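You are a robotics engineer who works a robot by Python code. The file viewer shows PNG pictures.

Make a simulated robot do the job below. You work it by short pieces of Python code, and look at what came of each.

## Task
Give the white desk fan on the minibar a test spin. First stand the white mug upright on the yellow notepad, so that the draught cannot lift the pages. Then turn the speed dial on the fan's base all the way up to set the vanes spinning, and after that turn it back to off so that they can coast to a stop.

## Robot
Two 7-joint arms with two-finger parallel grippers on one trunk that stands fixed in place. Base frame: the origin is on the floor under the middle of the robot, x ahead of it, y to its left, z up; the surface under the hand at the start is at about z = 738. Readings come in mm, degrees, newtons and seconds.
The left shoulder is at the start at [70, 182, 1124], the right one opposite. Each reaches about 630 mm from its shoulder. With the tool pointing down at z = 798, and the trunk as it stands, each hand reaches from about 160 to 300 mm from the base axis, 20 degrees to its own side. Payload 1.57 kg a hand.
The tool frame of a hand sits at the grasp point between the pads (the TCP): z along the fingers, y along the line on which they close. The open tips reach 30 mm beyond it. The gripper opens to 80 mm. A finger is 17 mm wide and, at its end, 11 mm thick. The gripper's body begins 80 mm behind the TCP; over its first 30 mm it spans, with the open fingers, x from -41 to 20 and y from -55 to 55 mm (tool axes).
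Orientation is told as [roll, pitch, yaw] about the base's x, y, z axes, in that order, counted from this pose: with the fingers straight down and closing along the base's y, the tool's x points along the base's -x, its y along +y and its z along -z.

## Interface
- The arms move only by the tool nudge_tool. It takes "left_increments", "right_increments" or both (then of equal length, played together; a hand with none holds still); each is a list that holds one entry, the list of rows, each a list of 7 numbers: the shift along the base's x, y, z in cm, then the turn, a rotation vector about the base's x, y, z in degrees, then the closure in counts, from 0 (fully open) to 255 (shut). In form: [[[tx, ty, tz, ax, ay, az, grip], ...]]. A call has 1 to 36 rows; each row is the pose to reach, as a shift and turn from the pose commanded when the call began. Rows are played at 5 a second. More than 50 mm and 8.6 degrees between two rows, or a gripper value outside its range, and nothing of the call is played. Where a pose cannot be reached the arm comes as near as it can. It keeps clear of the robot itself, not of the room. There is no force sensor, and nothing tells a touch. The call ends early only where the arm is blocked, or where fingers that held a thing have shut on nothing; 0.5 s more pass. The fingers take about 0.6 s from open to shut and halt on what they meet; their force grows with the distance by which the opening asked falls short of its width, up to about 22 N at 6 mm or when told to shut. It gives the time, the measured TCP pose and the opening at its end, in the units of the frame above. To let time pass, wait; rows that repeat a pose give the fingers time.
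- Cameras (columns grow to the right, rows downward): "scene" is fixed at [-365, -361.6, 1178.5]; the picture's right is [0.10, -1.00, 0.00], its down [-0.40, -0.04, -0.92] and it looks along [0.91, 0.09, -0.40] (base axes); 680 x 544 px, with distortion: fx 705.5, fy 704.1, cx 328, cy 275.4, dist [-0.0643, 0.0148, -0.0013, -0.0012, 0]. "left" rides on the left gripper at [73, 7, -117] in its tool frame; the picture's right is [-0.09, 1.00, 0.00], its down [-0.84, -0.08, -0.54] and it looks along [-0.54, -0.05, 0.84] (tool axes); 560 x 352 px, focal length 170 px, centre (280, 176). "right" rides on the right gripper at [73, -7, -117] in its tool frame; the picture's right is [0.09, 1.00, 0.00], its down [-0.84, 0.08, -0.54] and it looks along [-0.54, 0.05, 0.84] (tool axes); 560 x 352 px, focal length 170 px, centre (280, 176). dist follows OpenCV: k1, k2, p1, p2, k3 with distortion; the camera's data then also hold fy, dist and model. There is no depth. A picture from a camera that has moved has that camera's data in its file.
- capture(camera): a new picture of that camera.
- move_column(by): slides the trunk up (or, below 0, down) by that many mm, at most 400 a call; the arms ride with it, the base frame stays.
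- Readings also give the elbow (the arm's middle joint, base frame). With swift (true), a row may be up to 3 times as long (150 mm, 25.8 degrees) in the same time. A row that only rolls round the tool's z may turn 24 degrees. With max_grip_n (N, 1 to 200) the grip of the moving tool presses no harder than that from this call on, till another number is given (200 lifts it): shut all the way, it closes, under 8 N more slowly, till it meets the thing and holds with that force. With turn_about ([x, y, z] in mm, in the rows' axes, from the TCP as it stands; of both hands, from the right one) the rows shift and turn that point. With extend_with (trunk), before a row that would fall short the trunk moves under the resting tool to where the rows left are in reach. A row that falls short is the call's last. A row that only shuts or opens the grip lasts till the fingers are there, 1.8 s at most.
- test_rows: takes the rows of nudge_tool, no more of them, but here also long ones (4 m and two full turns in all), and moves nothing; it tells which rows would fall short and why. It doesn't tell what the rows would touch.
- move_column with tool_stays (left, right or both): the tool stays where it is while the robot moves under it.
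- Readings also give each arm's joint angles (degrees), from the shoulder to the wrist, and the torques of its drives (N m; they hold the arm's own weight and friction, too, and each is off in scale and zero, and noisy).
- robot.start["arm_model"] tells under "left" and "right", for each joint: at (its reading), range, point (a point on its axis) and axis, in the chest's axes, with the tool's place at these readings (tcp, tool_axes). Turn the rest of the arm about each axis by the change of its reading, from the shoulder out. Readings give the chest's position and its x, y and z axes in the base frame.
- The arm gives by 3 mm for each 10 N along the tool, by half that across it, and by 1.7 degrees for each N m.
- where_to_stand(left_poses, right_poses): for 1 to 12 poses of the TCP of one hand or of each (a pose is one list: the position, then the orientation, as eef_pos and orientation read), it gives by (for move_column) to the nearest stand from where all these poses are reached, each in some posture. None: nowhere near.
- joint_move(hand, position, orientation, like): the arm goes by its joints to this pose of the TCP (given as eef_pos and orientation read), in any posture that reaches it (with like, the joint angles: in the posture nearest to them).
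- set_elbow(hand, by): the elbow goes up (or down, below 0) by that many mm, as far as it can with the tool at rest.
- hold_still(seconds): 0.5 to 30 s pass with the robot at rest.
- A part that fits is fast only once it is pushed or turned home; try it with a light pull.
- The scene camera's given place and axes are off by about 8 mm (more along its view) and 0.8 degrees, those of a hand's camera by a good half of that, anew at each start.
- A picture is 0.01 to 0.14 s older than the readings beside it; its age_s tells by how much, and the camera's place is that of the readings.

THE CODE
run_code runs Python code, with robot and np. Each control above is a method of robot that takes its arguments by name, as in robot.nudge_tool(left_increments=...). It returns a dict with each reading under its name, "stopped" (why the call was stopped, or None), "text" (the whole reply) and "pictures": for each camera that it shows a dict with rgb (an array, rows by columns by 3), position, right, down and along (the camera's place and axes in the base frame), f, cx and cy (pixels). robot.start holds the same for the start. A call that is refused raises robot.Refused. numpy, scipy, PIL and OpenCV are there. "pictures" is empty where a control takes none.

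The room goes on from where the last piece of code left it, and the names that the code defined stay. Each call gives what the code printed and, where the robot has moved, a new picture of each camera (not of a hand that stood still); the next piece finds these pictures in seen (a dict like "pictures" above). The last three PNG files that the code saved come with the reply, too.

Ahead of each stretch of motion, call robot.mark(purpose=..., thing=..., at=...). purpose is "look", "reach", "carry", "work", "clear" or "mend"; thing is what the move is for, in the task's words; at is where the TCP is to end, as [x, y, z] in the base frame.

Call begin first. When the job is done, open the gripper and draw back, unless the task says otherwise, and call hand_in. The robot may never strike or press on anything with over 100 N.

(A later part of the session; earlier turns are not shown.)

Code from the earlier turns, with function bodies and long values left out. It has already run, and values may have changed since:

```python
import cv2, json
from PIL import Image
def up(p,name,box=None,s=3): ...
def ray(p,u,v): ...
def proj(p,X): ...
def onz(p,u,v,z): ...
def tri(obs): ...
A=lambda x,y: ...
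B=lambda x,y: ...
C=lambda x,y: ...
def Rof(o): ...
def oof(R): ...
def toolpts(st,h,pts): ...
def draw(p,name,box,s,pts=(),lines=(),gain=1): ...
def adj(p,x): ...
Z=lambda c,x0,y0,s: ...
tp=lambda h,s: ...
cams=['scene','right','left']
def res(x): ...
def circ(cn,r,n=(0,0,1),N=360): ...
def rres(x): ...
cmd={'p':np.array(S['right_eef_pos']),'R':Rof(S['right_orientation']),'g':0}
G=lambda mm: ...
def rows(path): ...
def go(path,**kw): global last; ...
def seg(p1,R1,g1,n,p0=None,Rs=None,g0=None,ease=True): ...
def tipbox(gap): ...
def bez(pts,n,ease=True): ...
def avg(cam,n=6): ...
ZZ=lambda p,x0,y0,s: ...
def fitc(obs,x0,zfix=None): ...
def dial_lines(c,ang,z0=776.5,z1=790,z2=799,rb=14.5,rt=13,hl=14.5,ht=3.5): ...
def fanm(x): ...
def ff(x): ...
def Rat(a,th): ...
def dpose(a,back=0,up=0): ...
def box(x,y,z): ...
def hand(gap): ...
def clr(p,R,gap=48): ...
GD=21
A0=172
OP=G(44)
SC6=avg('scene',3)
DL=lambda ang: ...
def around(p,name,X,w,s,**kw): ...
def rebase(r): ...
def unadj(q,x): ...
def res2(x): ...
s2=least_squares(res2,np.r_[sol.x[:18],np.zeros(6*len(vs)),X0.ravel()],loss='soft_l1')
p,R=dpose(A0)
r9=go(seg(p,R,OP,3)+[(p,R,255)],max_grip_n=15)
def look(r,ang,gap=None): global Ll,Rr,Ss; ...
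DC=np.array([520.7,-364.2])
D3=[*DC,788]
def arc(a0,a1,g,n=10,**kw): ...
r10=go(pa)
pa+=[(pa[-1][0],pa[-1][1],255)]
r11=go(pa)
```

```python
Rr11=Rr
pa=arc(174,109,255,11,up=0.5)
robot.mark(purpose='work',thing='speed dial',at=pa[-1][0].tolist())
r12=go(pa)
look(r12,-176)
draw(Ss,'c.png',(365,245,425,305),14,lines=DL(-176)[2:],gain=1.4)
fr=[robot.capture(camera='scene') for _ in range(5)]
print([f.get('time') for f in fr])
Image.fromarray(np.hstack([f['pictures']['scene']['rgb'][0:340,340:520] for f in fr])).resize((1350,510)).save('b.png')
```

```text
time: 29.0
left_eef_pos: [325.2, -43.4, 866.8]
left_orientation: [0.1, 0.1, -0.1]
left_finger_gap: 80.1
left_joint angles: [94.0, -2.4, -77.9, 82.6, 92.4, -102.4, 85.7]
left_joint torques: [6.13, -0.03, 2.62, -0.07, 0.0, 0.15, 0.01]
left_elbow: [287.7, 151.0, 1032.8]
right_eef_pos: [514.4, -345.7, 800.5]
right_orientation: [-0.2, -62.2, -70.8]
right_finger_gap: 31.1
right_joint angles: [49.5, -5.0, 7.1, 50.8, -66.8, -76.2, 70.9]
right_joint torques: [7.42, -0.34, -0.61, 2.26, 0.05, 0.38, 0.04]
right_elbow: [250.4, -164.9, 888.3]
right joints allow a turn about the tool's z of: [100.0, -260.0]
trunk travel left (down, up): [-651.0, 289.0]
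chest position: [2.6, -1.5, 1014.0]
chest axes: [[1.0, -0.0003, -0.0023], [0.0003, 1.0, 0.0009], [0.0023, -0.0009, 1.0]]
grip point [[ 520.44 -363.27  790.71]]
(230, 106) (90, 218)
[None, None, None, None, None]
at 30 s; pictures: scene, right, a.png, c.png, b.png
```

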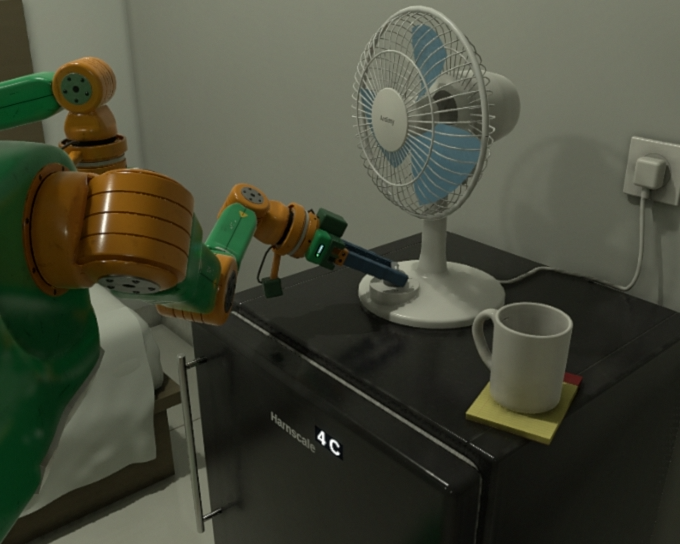

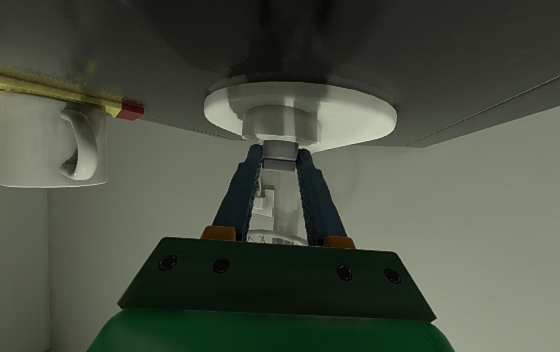

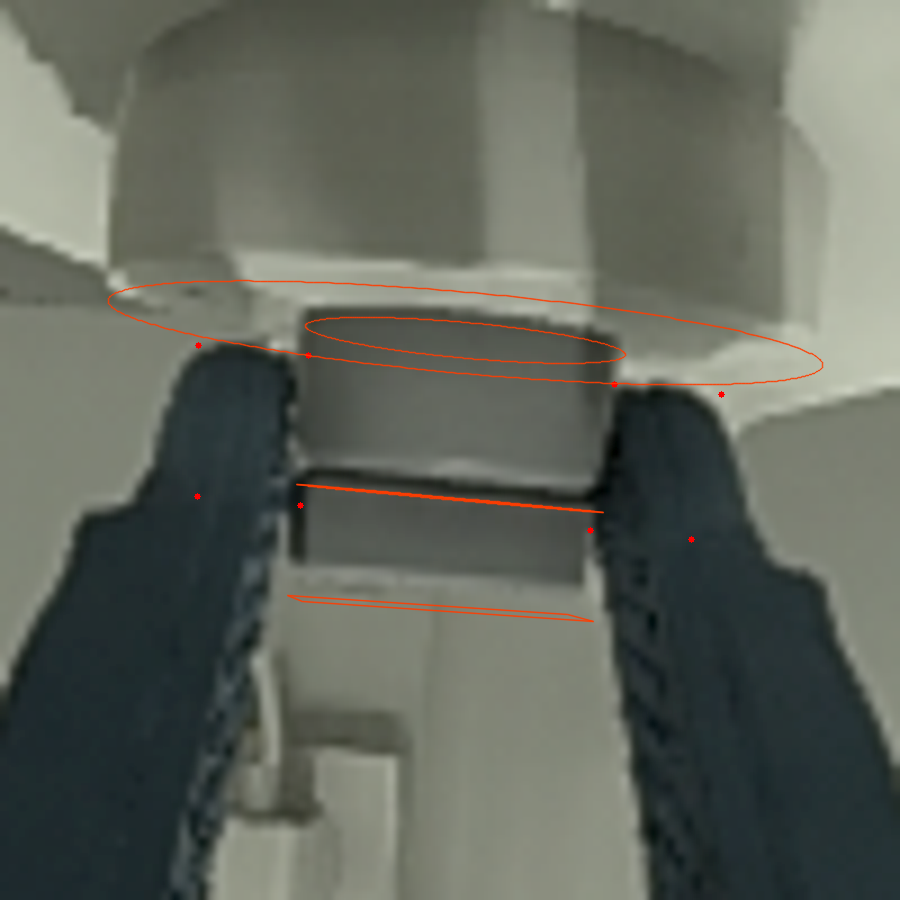

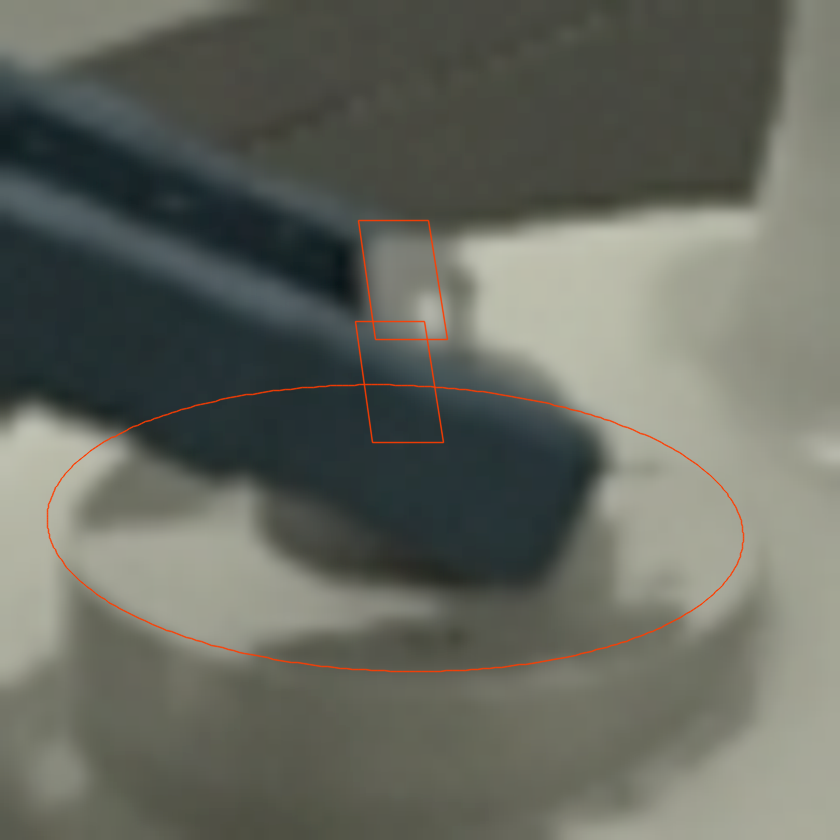

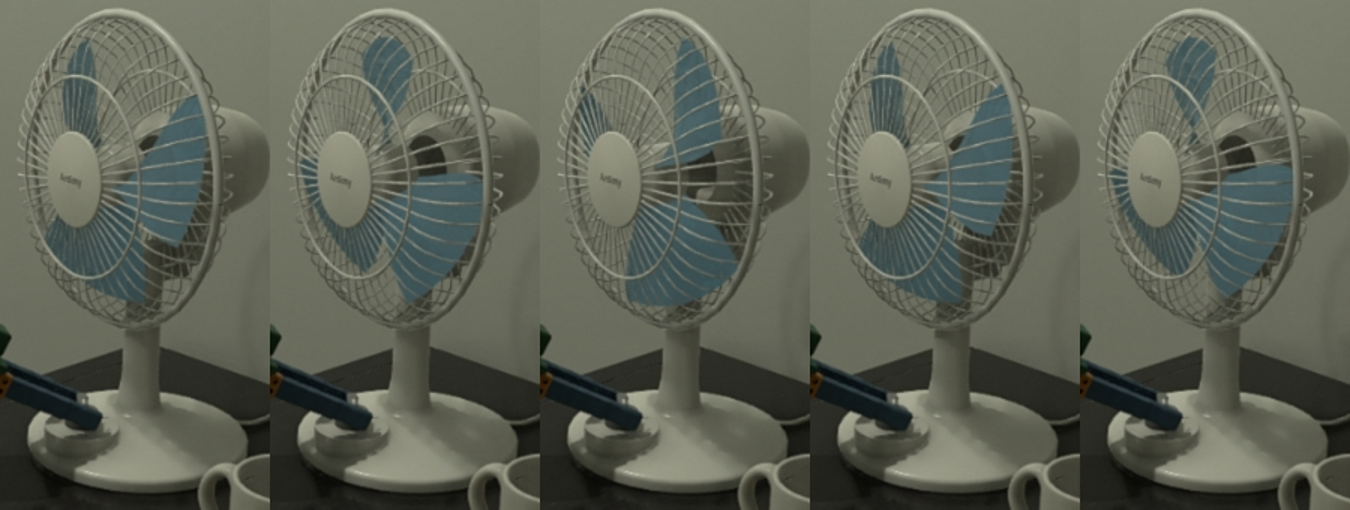

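```python
pa=arc(109,170,255,10,up=0.5)
robot.mark(purpose='work',thing='speed dial',at=pa[-1][0].tolist())
robot.hold_still(seconds=2)
r13=go(pa)
look(r13,-116)
import shutil;shutil.copy('a.png','b.png')
if not r13['stopped']:
    pa=[(*dpose(170,up=0.5),OP)]+arc(170,111,OP,10)
    pa+=[(pa[-1][0],pa[-1][1],255)]
    robot.mark(purpose='reach',thing='speed dial',at=pa[-1][0].tolist())
    r14=go(pa)
    look(r14,-116)
    draw(Ss,'c.png',(365,245,425,305),14,lines=DL(-116)[2:],gain=1.4)
```

```text
time: 34.6
left_eef_pos: [325.6, -43.4, 866.9]
left_orientation: [0.1, 0.1, 0.0]
left_finger_gap: 80.1
left_joint angles: [94.0, -2.3, -77.9, 82.6, 92.5, -102.4, 85.5]
left_joint torques: [6.85, 0.24, 2.71, 0.21, -0.03, 0.13, 0.05]
left_elbow: [289.3, 152.9, 1034.0]
right_eef_pos: [502.3, -361.5, 801.6]
right_orientation: [0.0, -62.0, -10.2]
right_finger_gap: 31.1
right_joint angles: [12.9, 24.9, 16.1, 98.6, 24.1, -54.9, -2.2]
right_joint torques: [4.72, 2.2, 0.6, 2.58, 0.03, 0.36, -0.12]
right_elbow: [133.6, -282.6, 826.2]
right joints allow a turn about the tool's z of: [310.0, -290.0]
trunk travel left (down, up): [-651.0, 289.0]
chest position: [1.8, -1.7, 1014.0]
chest axes: [[1.0, 0.0003, -0.002], [-0.0003, 1.0, 0.0017], [0.002, -0.0017, 1.0]]
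grip point [[ 520.55 -364.78  791.74]]
(230, 104) (90, 218)
time: 38.9
left_eef_pos: [325.7, -43.7, 866.9]
left_orientation: [0.1, 0.1, 0.0]
left_finger_gap: 80.1
left_joint angles: [94.0, -2.4, -77.9, 82.6, 92.5, -102.5, 85.7]
left_joint torques: [6.42, 0.2, 2.68, 0.13, -0.02, 0.16, 0.03]
left_elbow: [284.0, 152.1, 1033.3]
right_eef_pos: [514.8, -347.5, 799.8]
right_orientation: [-0.7, -61.8, -68.4]
right_finger_gap: 31.1
right_joint angles: [47.1, -6.6, 10.4, 55.7, -68.2, -73.7, 66.5]
right_joint torques: [8.76, 0.16, -1.49, 3.01, -0.7, 0.58, 0.02]
right_elbow: [246.1, -160.4, 880.1]
right joints allow a turn about the tool's z of: [100.0, -250.0]
trunk travel left (down, up): [-651.0, 289.0]
chest position: [2.9, -1.7, 1013.8]
chest axes: [[1.0, -0.0001, -0.0029], [0.0001, 1.0, 0.0013], [0.0029, -0.0013, 1.0]]
grip point [[ 521.37 -364.8   789.88]]
(228, 107) (90, 218)
at 39 s; pictures: scene, b.png, a.png, c.png
```

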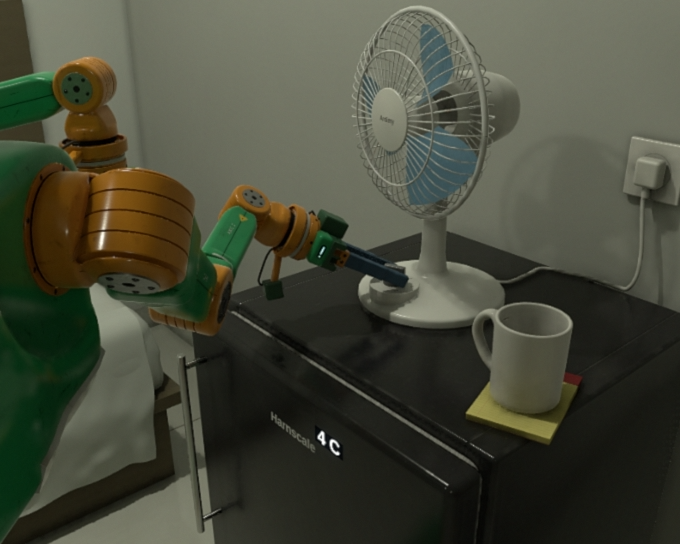

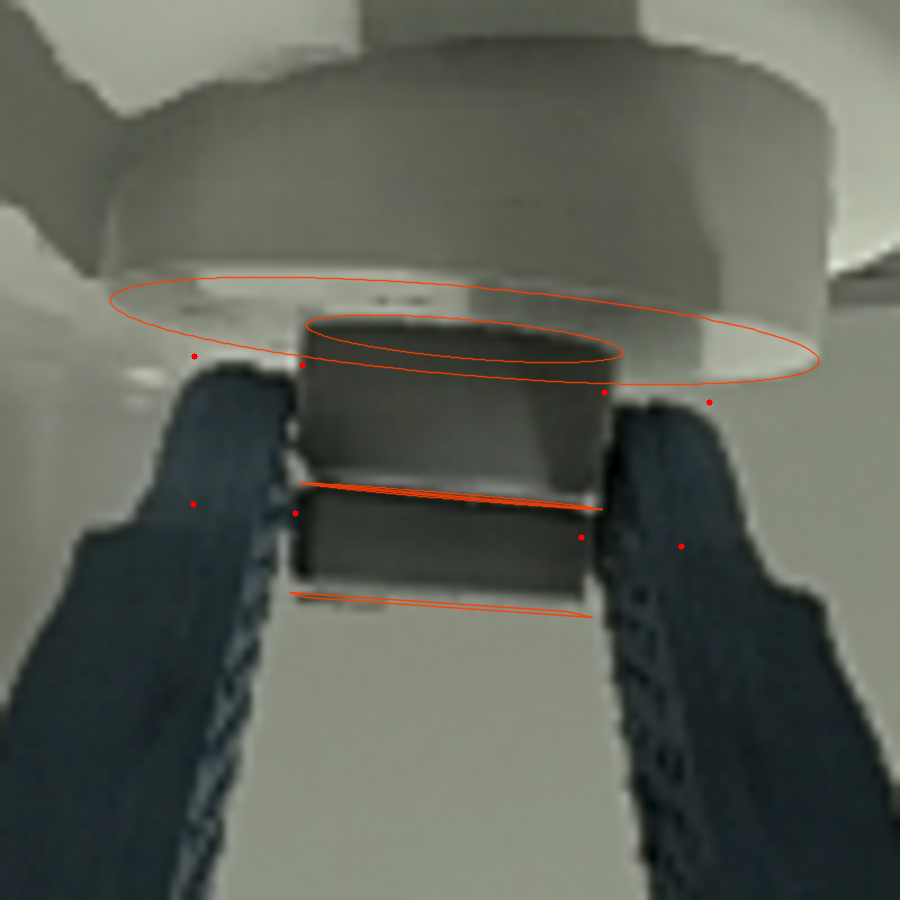

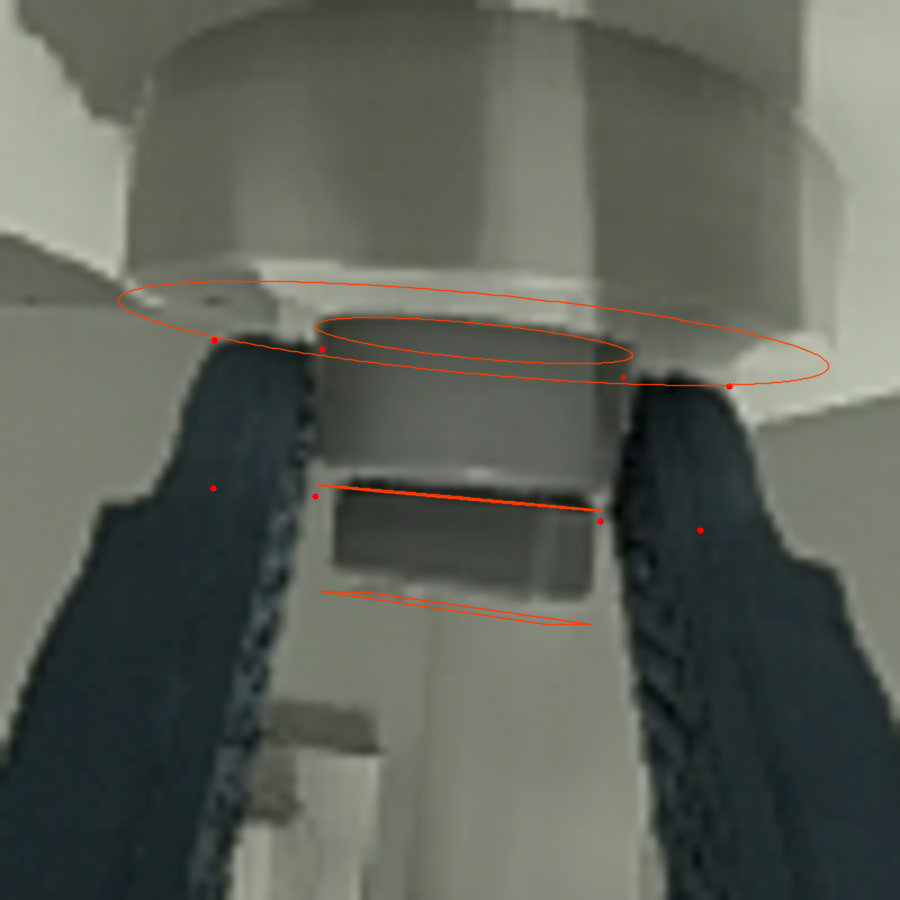

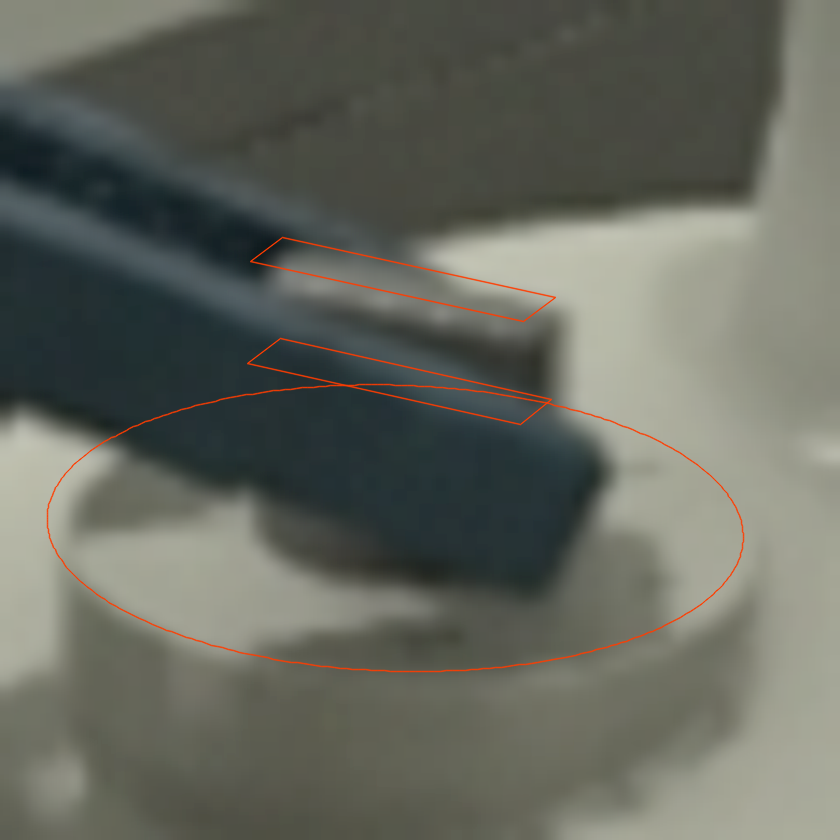

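```python
pa=arc(111,175,255,11)
robot.mark(purpose='work',thing='speed dial',at=pa[-1][0].tolist())
r15=go(pa)
look(r15,-56)
pe=np.array([DC[0],DC[1],880])+135*np.array([np.cos(np.radians(165)),np.sin(np.radians(165)),0])
p0,R_=dpose(175)
pc=[(p0,R_,G(46))]+[(p,R_,g) for p,g in zip(bez([p0,dpose(175,back=60,up=8)[0],pe],8),[G(46),G(46),G(50),G(62),0,0,0,0])]
for p,R,g in pc: print(p,clr(p,R,80*(1-g/255)))
print(robot.test_rows(right_increments=rows(pc))['text'])
```

```text
time: 41.9
left_eef_pos: [328.0, -44.1, 865.2]
left_orientation: [0.1, 0.2, 0.0]
left_finger_gap: 80.1
left_joint angles: [93.9, -2.2, -77.9, 82.8, 92.4, -102.4, 85.8]
left_joint torques: [6.85, -0.42, 2.56, -0.11, -0.02, 0.11, 0.06]
left_elbow: [287.8, 156.0, 1030.3]
right_eef_pos: [503.2, -363.0, 800.4]
right_orientation: [0.2, -62.1, -5.2]
right_finger_gap: 31.0
right_joint angles: [12.4, 27.8, 17.6, 95.7, 34.0, -53.5, -10.1]
right_joint torques: [5.36, 4.37, 2.36, 2.81, -0.16, 0.74, -0.05]
right_elbow: [133.0, -290.4, 833.6]
right joints allow a turn about the tool's z of: [310.0, -290.0]
trunk travel left (down, up): [-651.0, 289.0]
chest position: [3.0, -1.9, 1013.6]
chest axes: [[1.0, 0.0006, -0.0038], [-0.0006, 1.0, 0.0013], [0.0038, -0.0013, 1.0]]
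grip point [[ 521.69 -364.61  790.57]]
(229, 107) (90, 218)
[ 502.23 -362.58  801.86] (11, 74, 22)
[ 498.2  -362.2   804.62] (15, 72, 24)
[ 486.63 -360.71  812.58] (26, 71, 32)
[ 469.04 -357.44  824.74] (43, 73, 44)
[ 447.86 -351.94  839.48] (50, 78, 59)
[ 426.21 -344.69  854.64] (51, 84, 74)
[ 407.49 -337.15  867.83] (57, 90, 87)
[ 394.79 -331.41  876.81] (62, 95, 96)
[ 390.3  -329.26  880.  ] (65, 97, 100)
every row is in reach
at 43 s; pictures: scene, right, a.png, c.png
```

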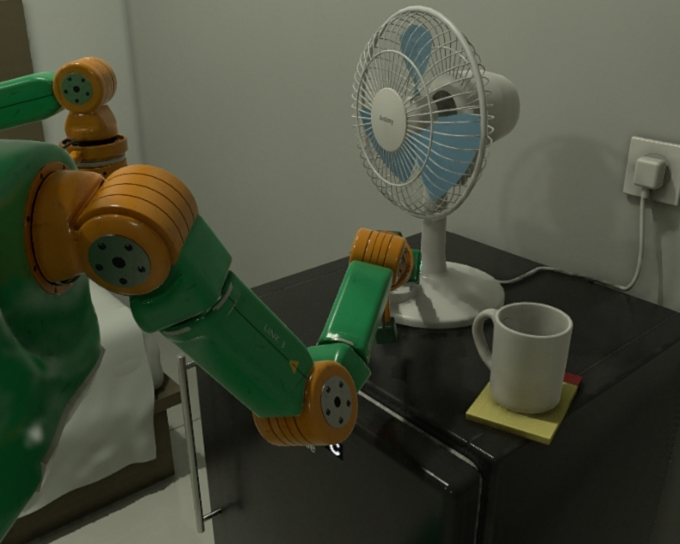

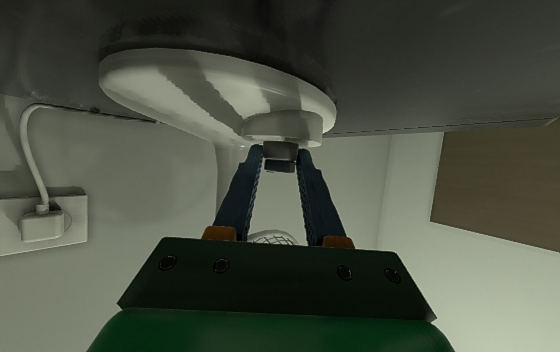

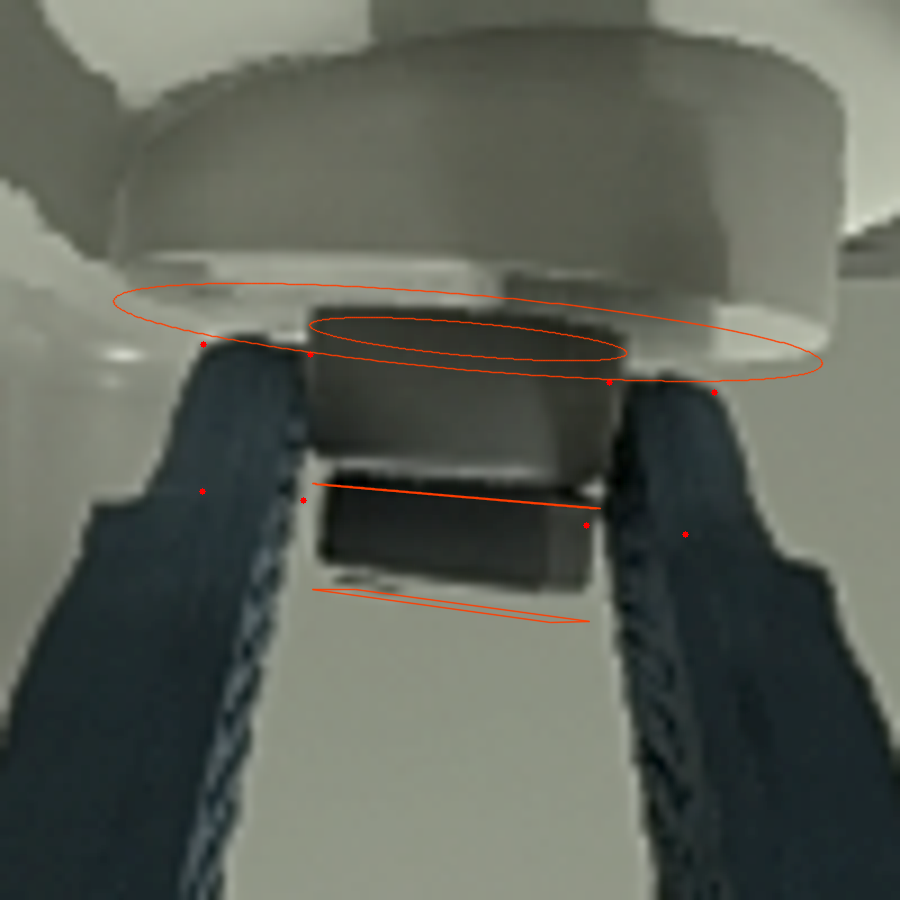

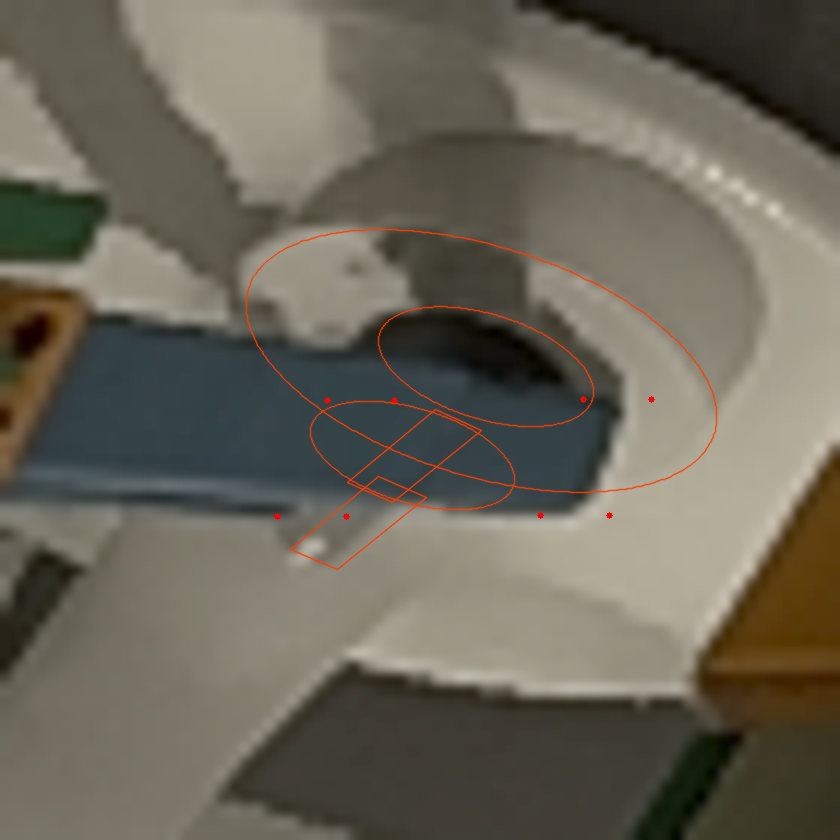

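```python
robot.mark(purpose='clear',thing='speed dial',at=pe.tolist())
r16=go(pc)
def vanes(): return robot.capture(camera='scene')['pictures']['scene']['rgb'][0:230,340:520]
fr=[vanes()]
for i in range(6):
    h=robot.hold_still(seconds=2);fr.append(vanes())
    d=np.abs(cv2.GaussianBlur(fr[-1].astype(float),(5,5),0)-cv2.GaussianBlur(fr[-2].astype(float),(5,5),0)).max(2)
    print(h['time'],(d>15).sum())
    if (d>15).sum()<10: break
Image.fromarray(np.hstack(fr)).save('b.png')
Rr=avg('right',1);Ll=avg('left',1)
around(Rr,'a.png',D3,40,10,gain=1.2);around(Ll,'c.png',D3,35,14,lines=DL(-56))
```

```text
time: 45.1
left_eef_pos: [325.0, -44.5, 865.4]
left_orientation: [0.1, 0.2, -0.1]
left_finger_gap: 80.1
left_joint angles: [93.8, -2.3, -78.0, 82.4, 92.4, -102.4, 85.5]
left_joint torques: [6.48, 0.26, 2.66, 0.27, -0.06, 0.17, 0.06]
left_elbow: [286.6, 150.7, 1032.9]
right_eef_pos: [391.3, -330.6, 878.5]
right_orientation: [0.0, -62.1, -5.2]
right_finger_gap: 79.9
right_joint angles: [-7.3, 29.5, 37.0, 138.8, 41.1, -79.0, 4.7]
right_joint torques: [2.97, 3.35, 1.4, 1.78, 0.02, 0.64, 0.03]
right_elbow: [62.2, -298.6, 830.3]
right joints allow a turn about the tool's z of: [360.0, -220.0]
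trunk travel left (down, up): [-651.0, 289.0]
chest position: [2.2, -1.1, 1014.7]
chest axes: [[1.0, 0.0, -0.0019], [0.0, 1.0, 0.0017], [0.0019, -0.0017, 1.0]]
47.3 8297
49.3 0
at 49 s; pictures: scene, right, b.png, a.png, c.png
```

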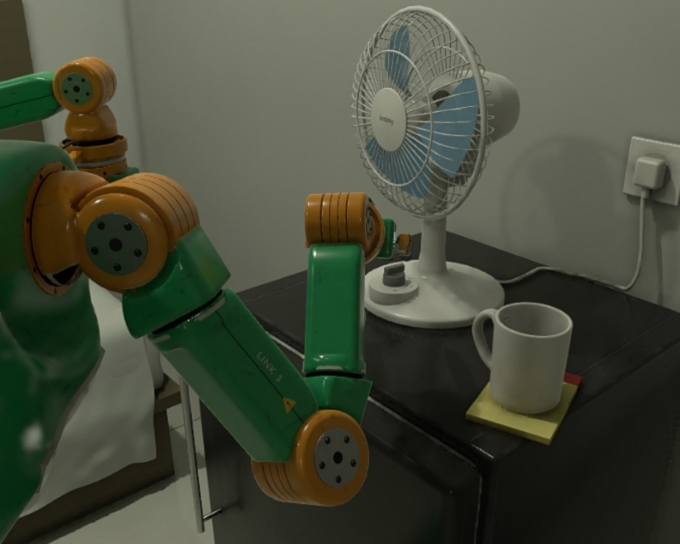

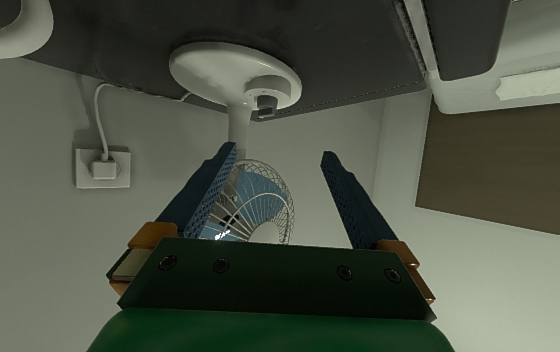

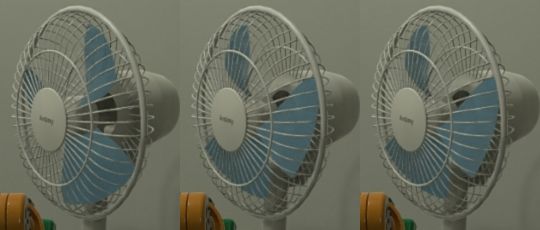

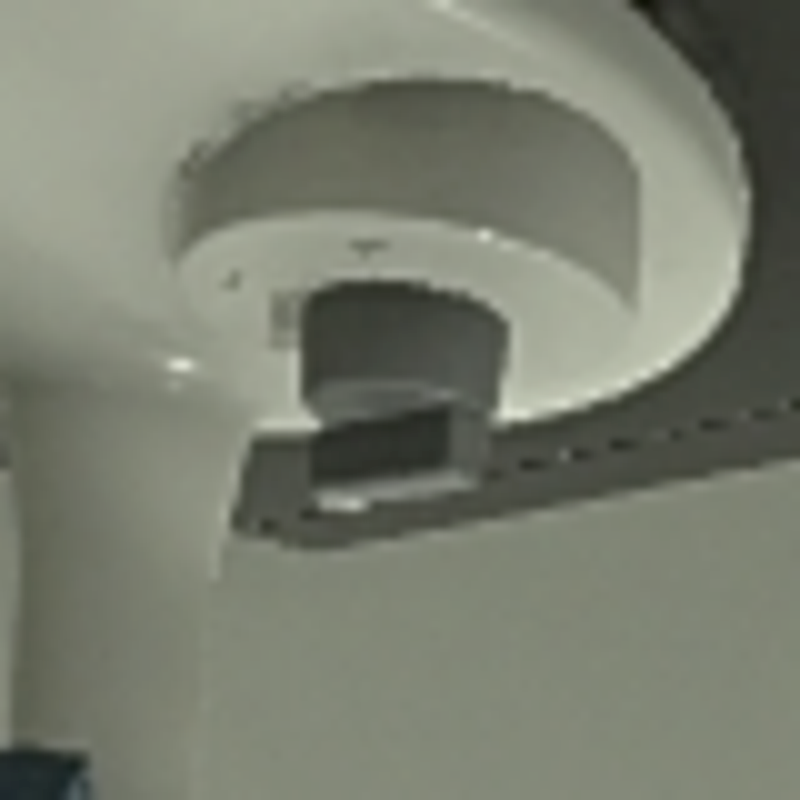

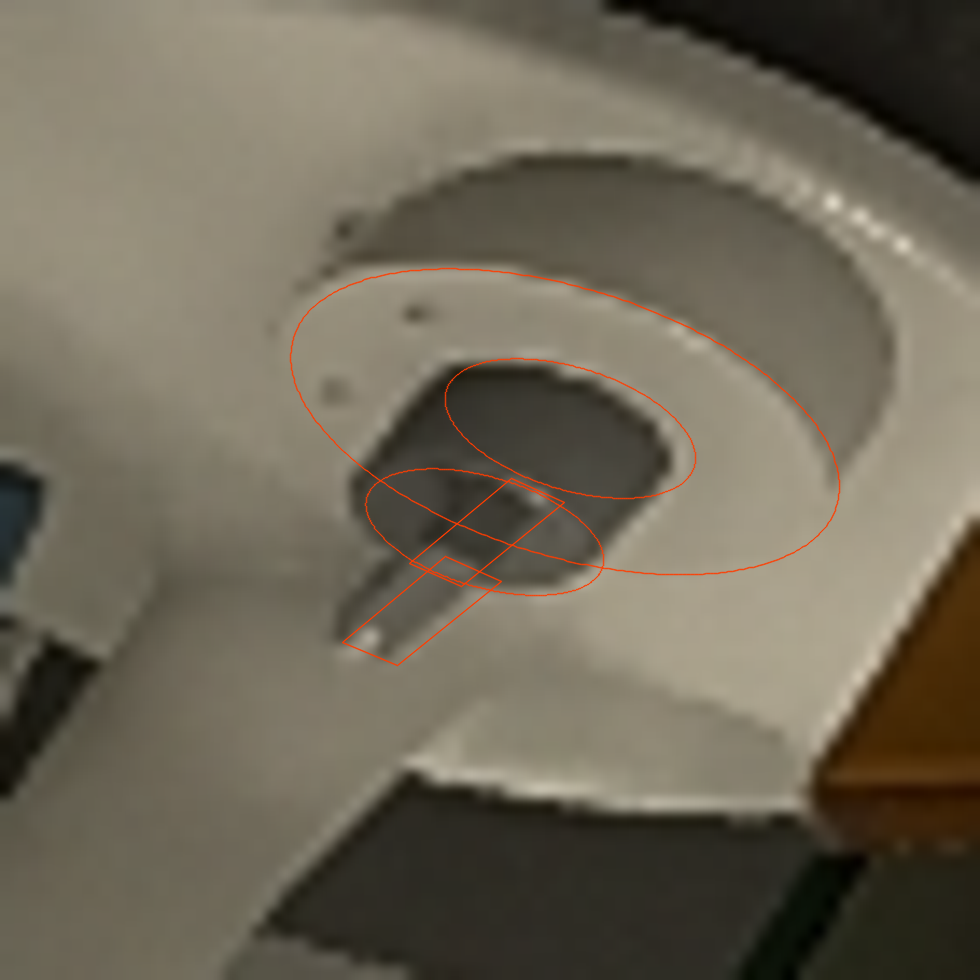

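```python
import time
for dt in(0.07,0.23,0.41):
    time.sleep(dt);f=vanes()
    d=np.abs(cv2.GaussianBlur(f.astype(float),(5,5),0)-cv2.GaussianBlur(fr[-1].astype(float),(5,5),0)).max(2);print((d>15).sum())
F=avg('scene',3)
Image.fromarray(np.hstack([SC6['rgb'][240:450,360:600],F['rgb'][240:450,360:600]])).resize((1440,630),Image.BICUBIC).save('a.png')
```

```text
0
0
0
at 49 s; pictures: a.png
```

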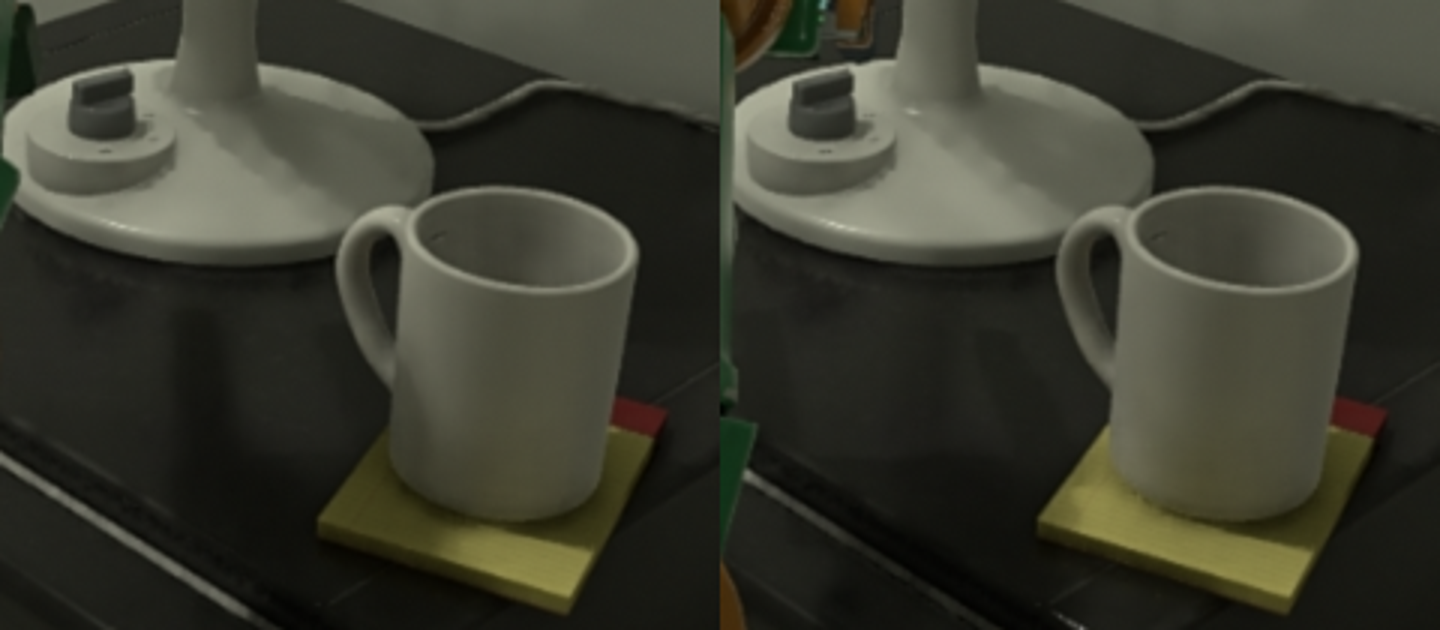

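Request:
hand_in()

```text
Handed in.
```

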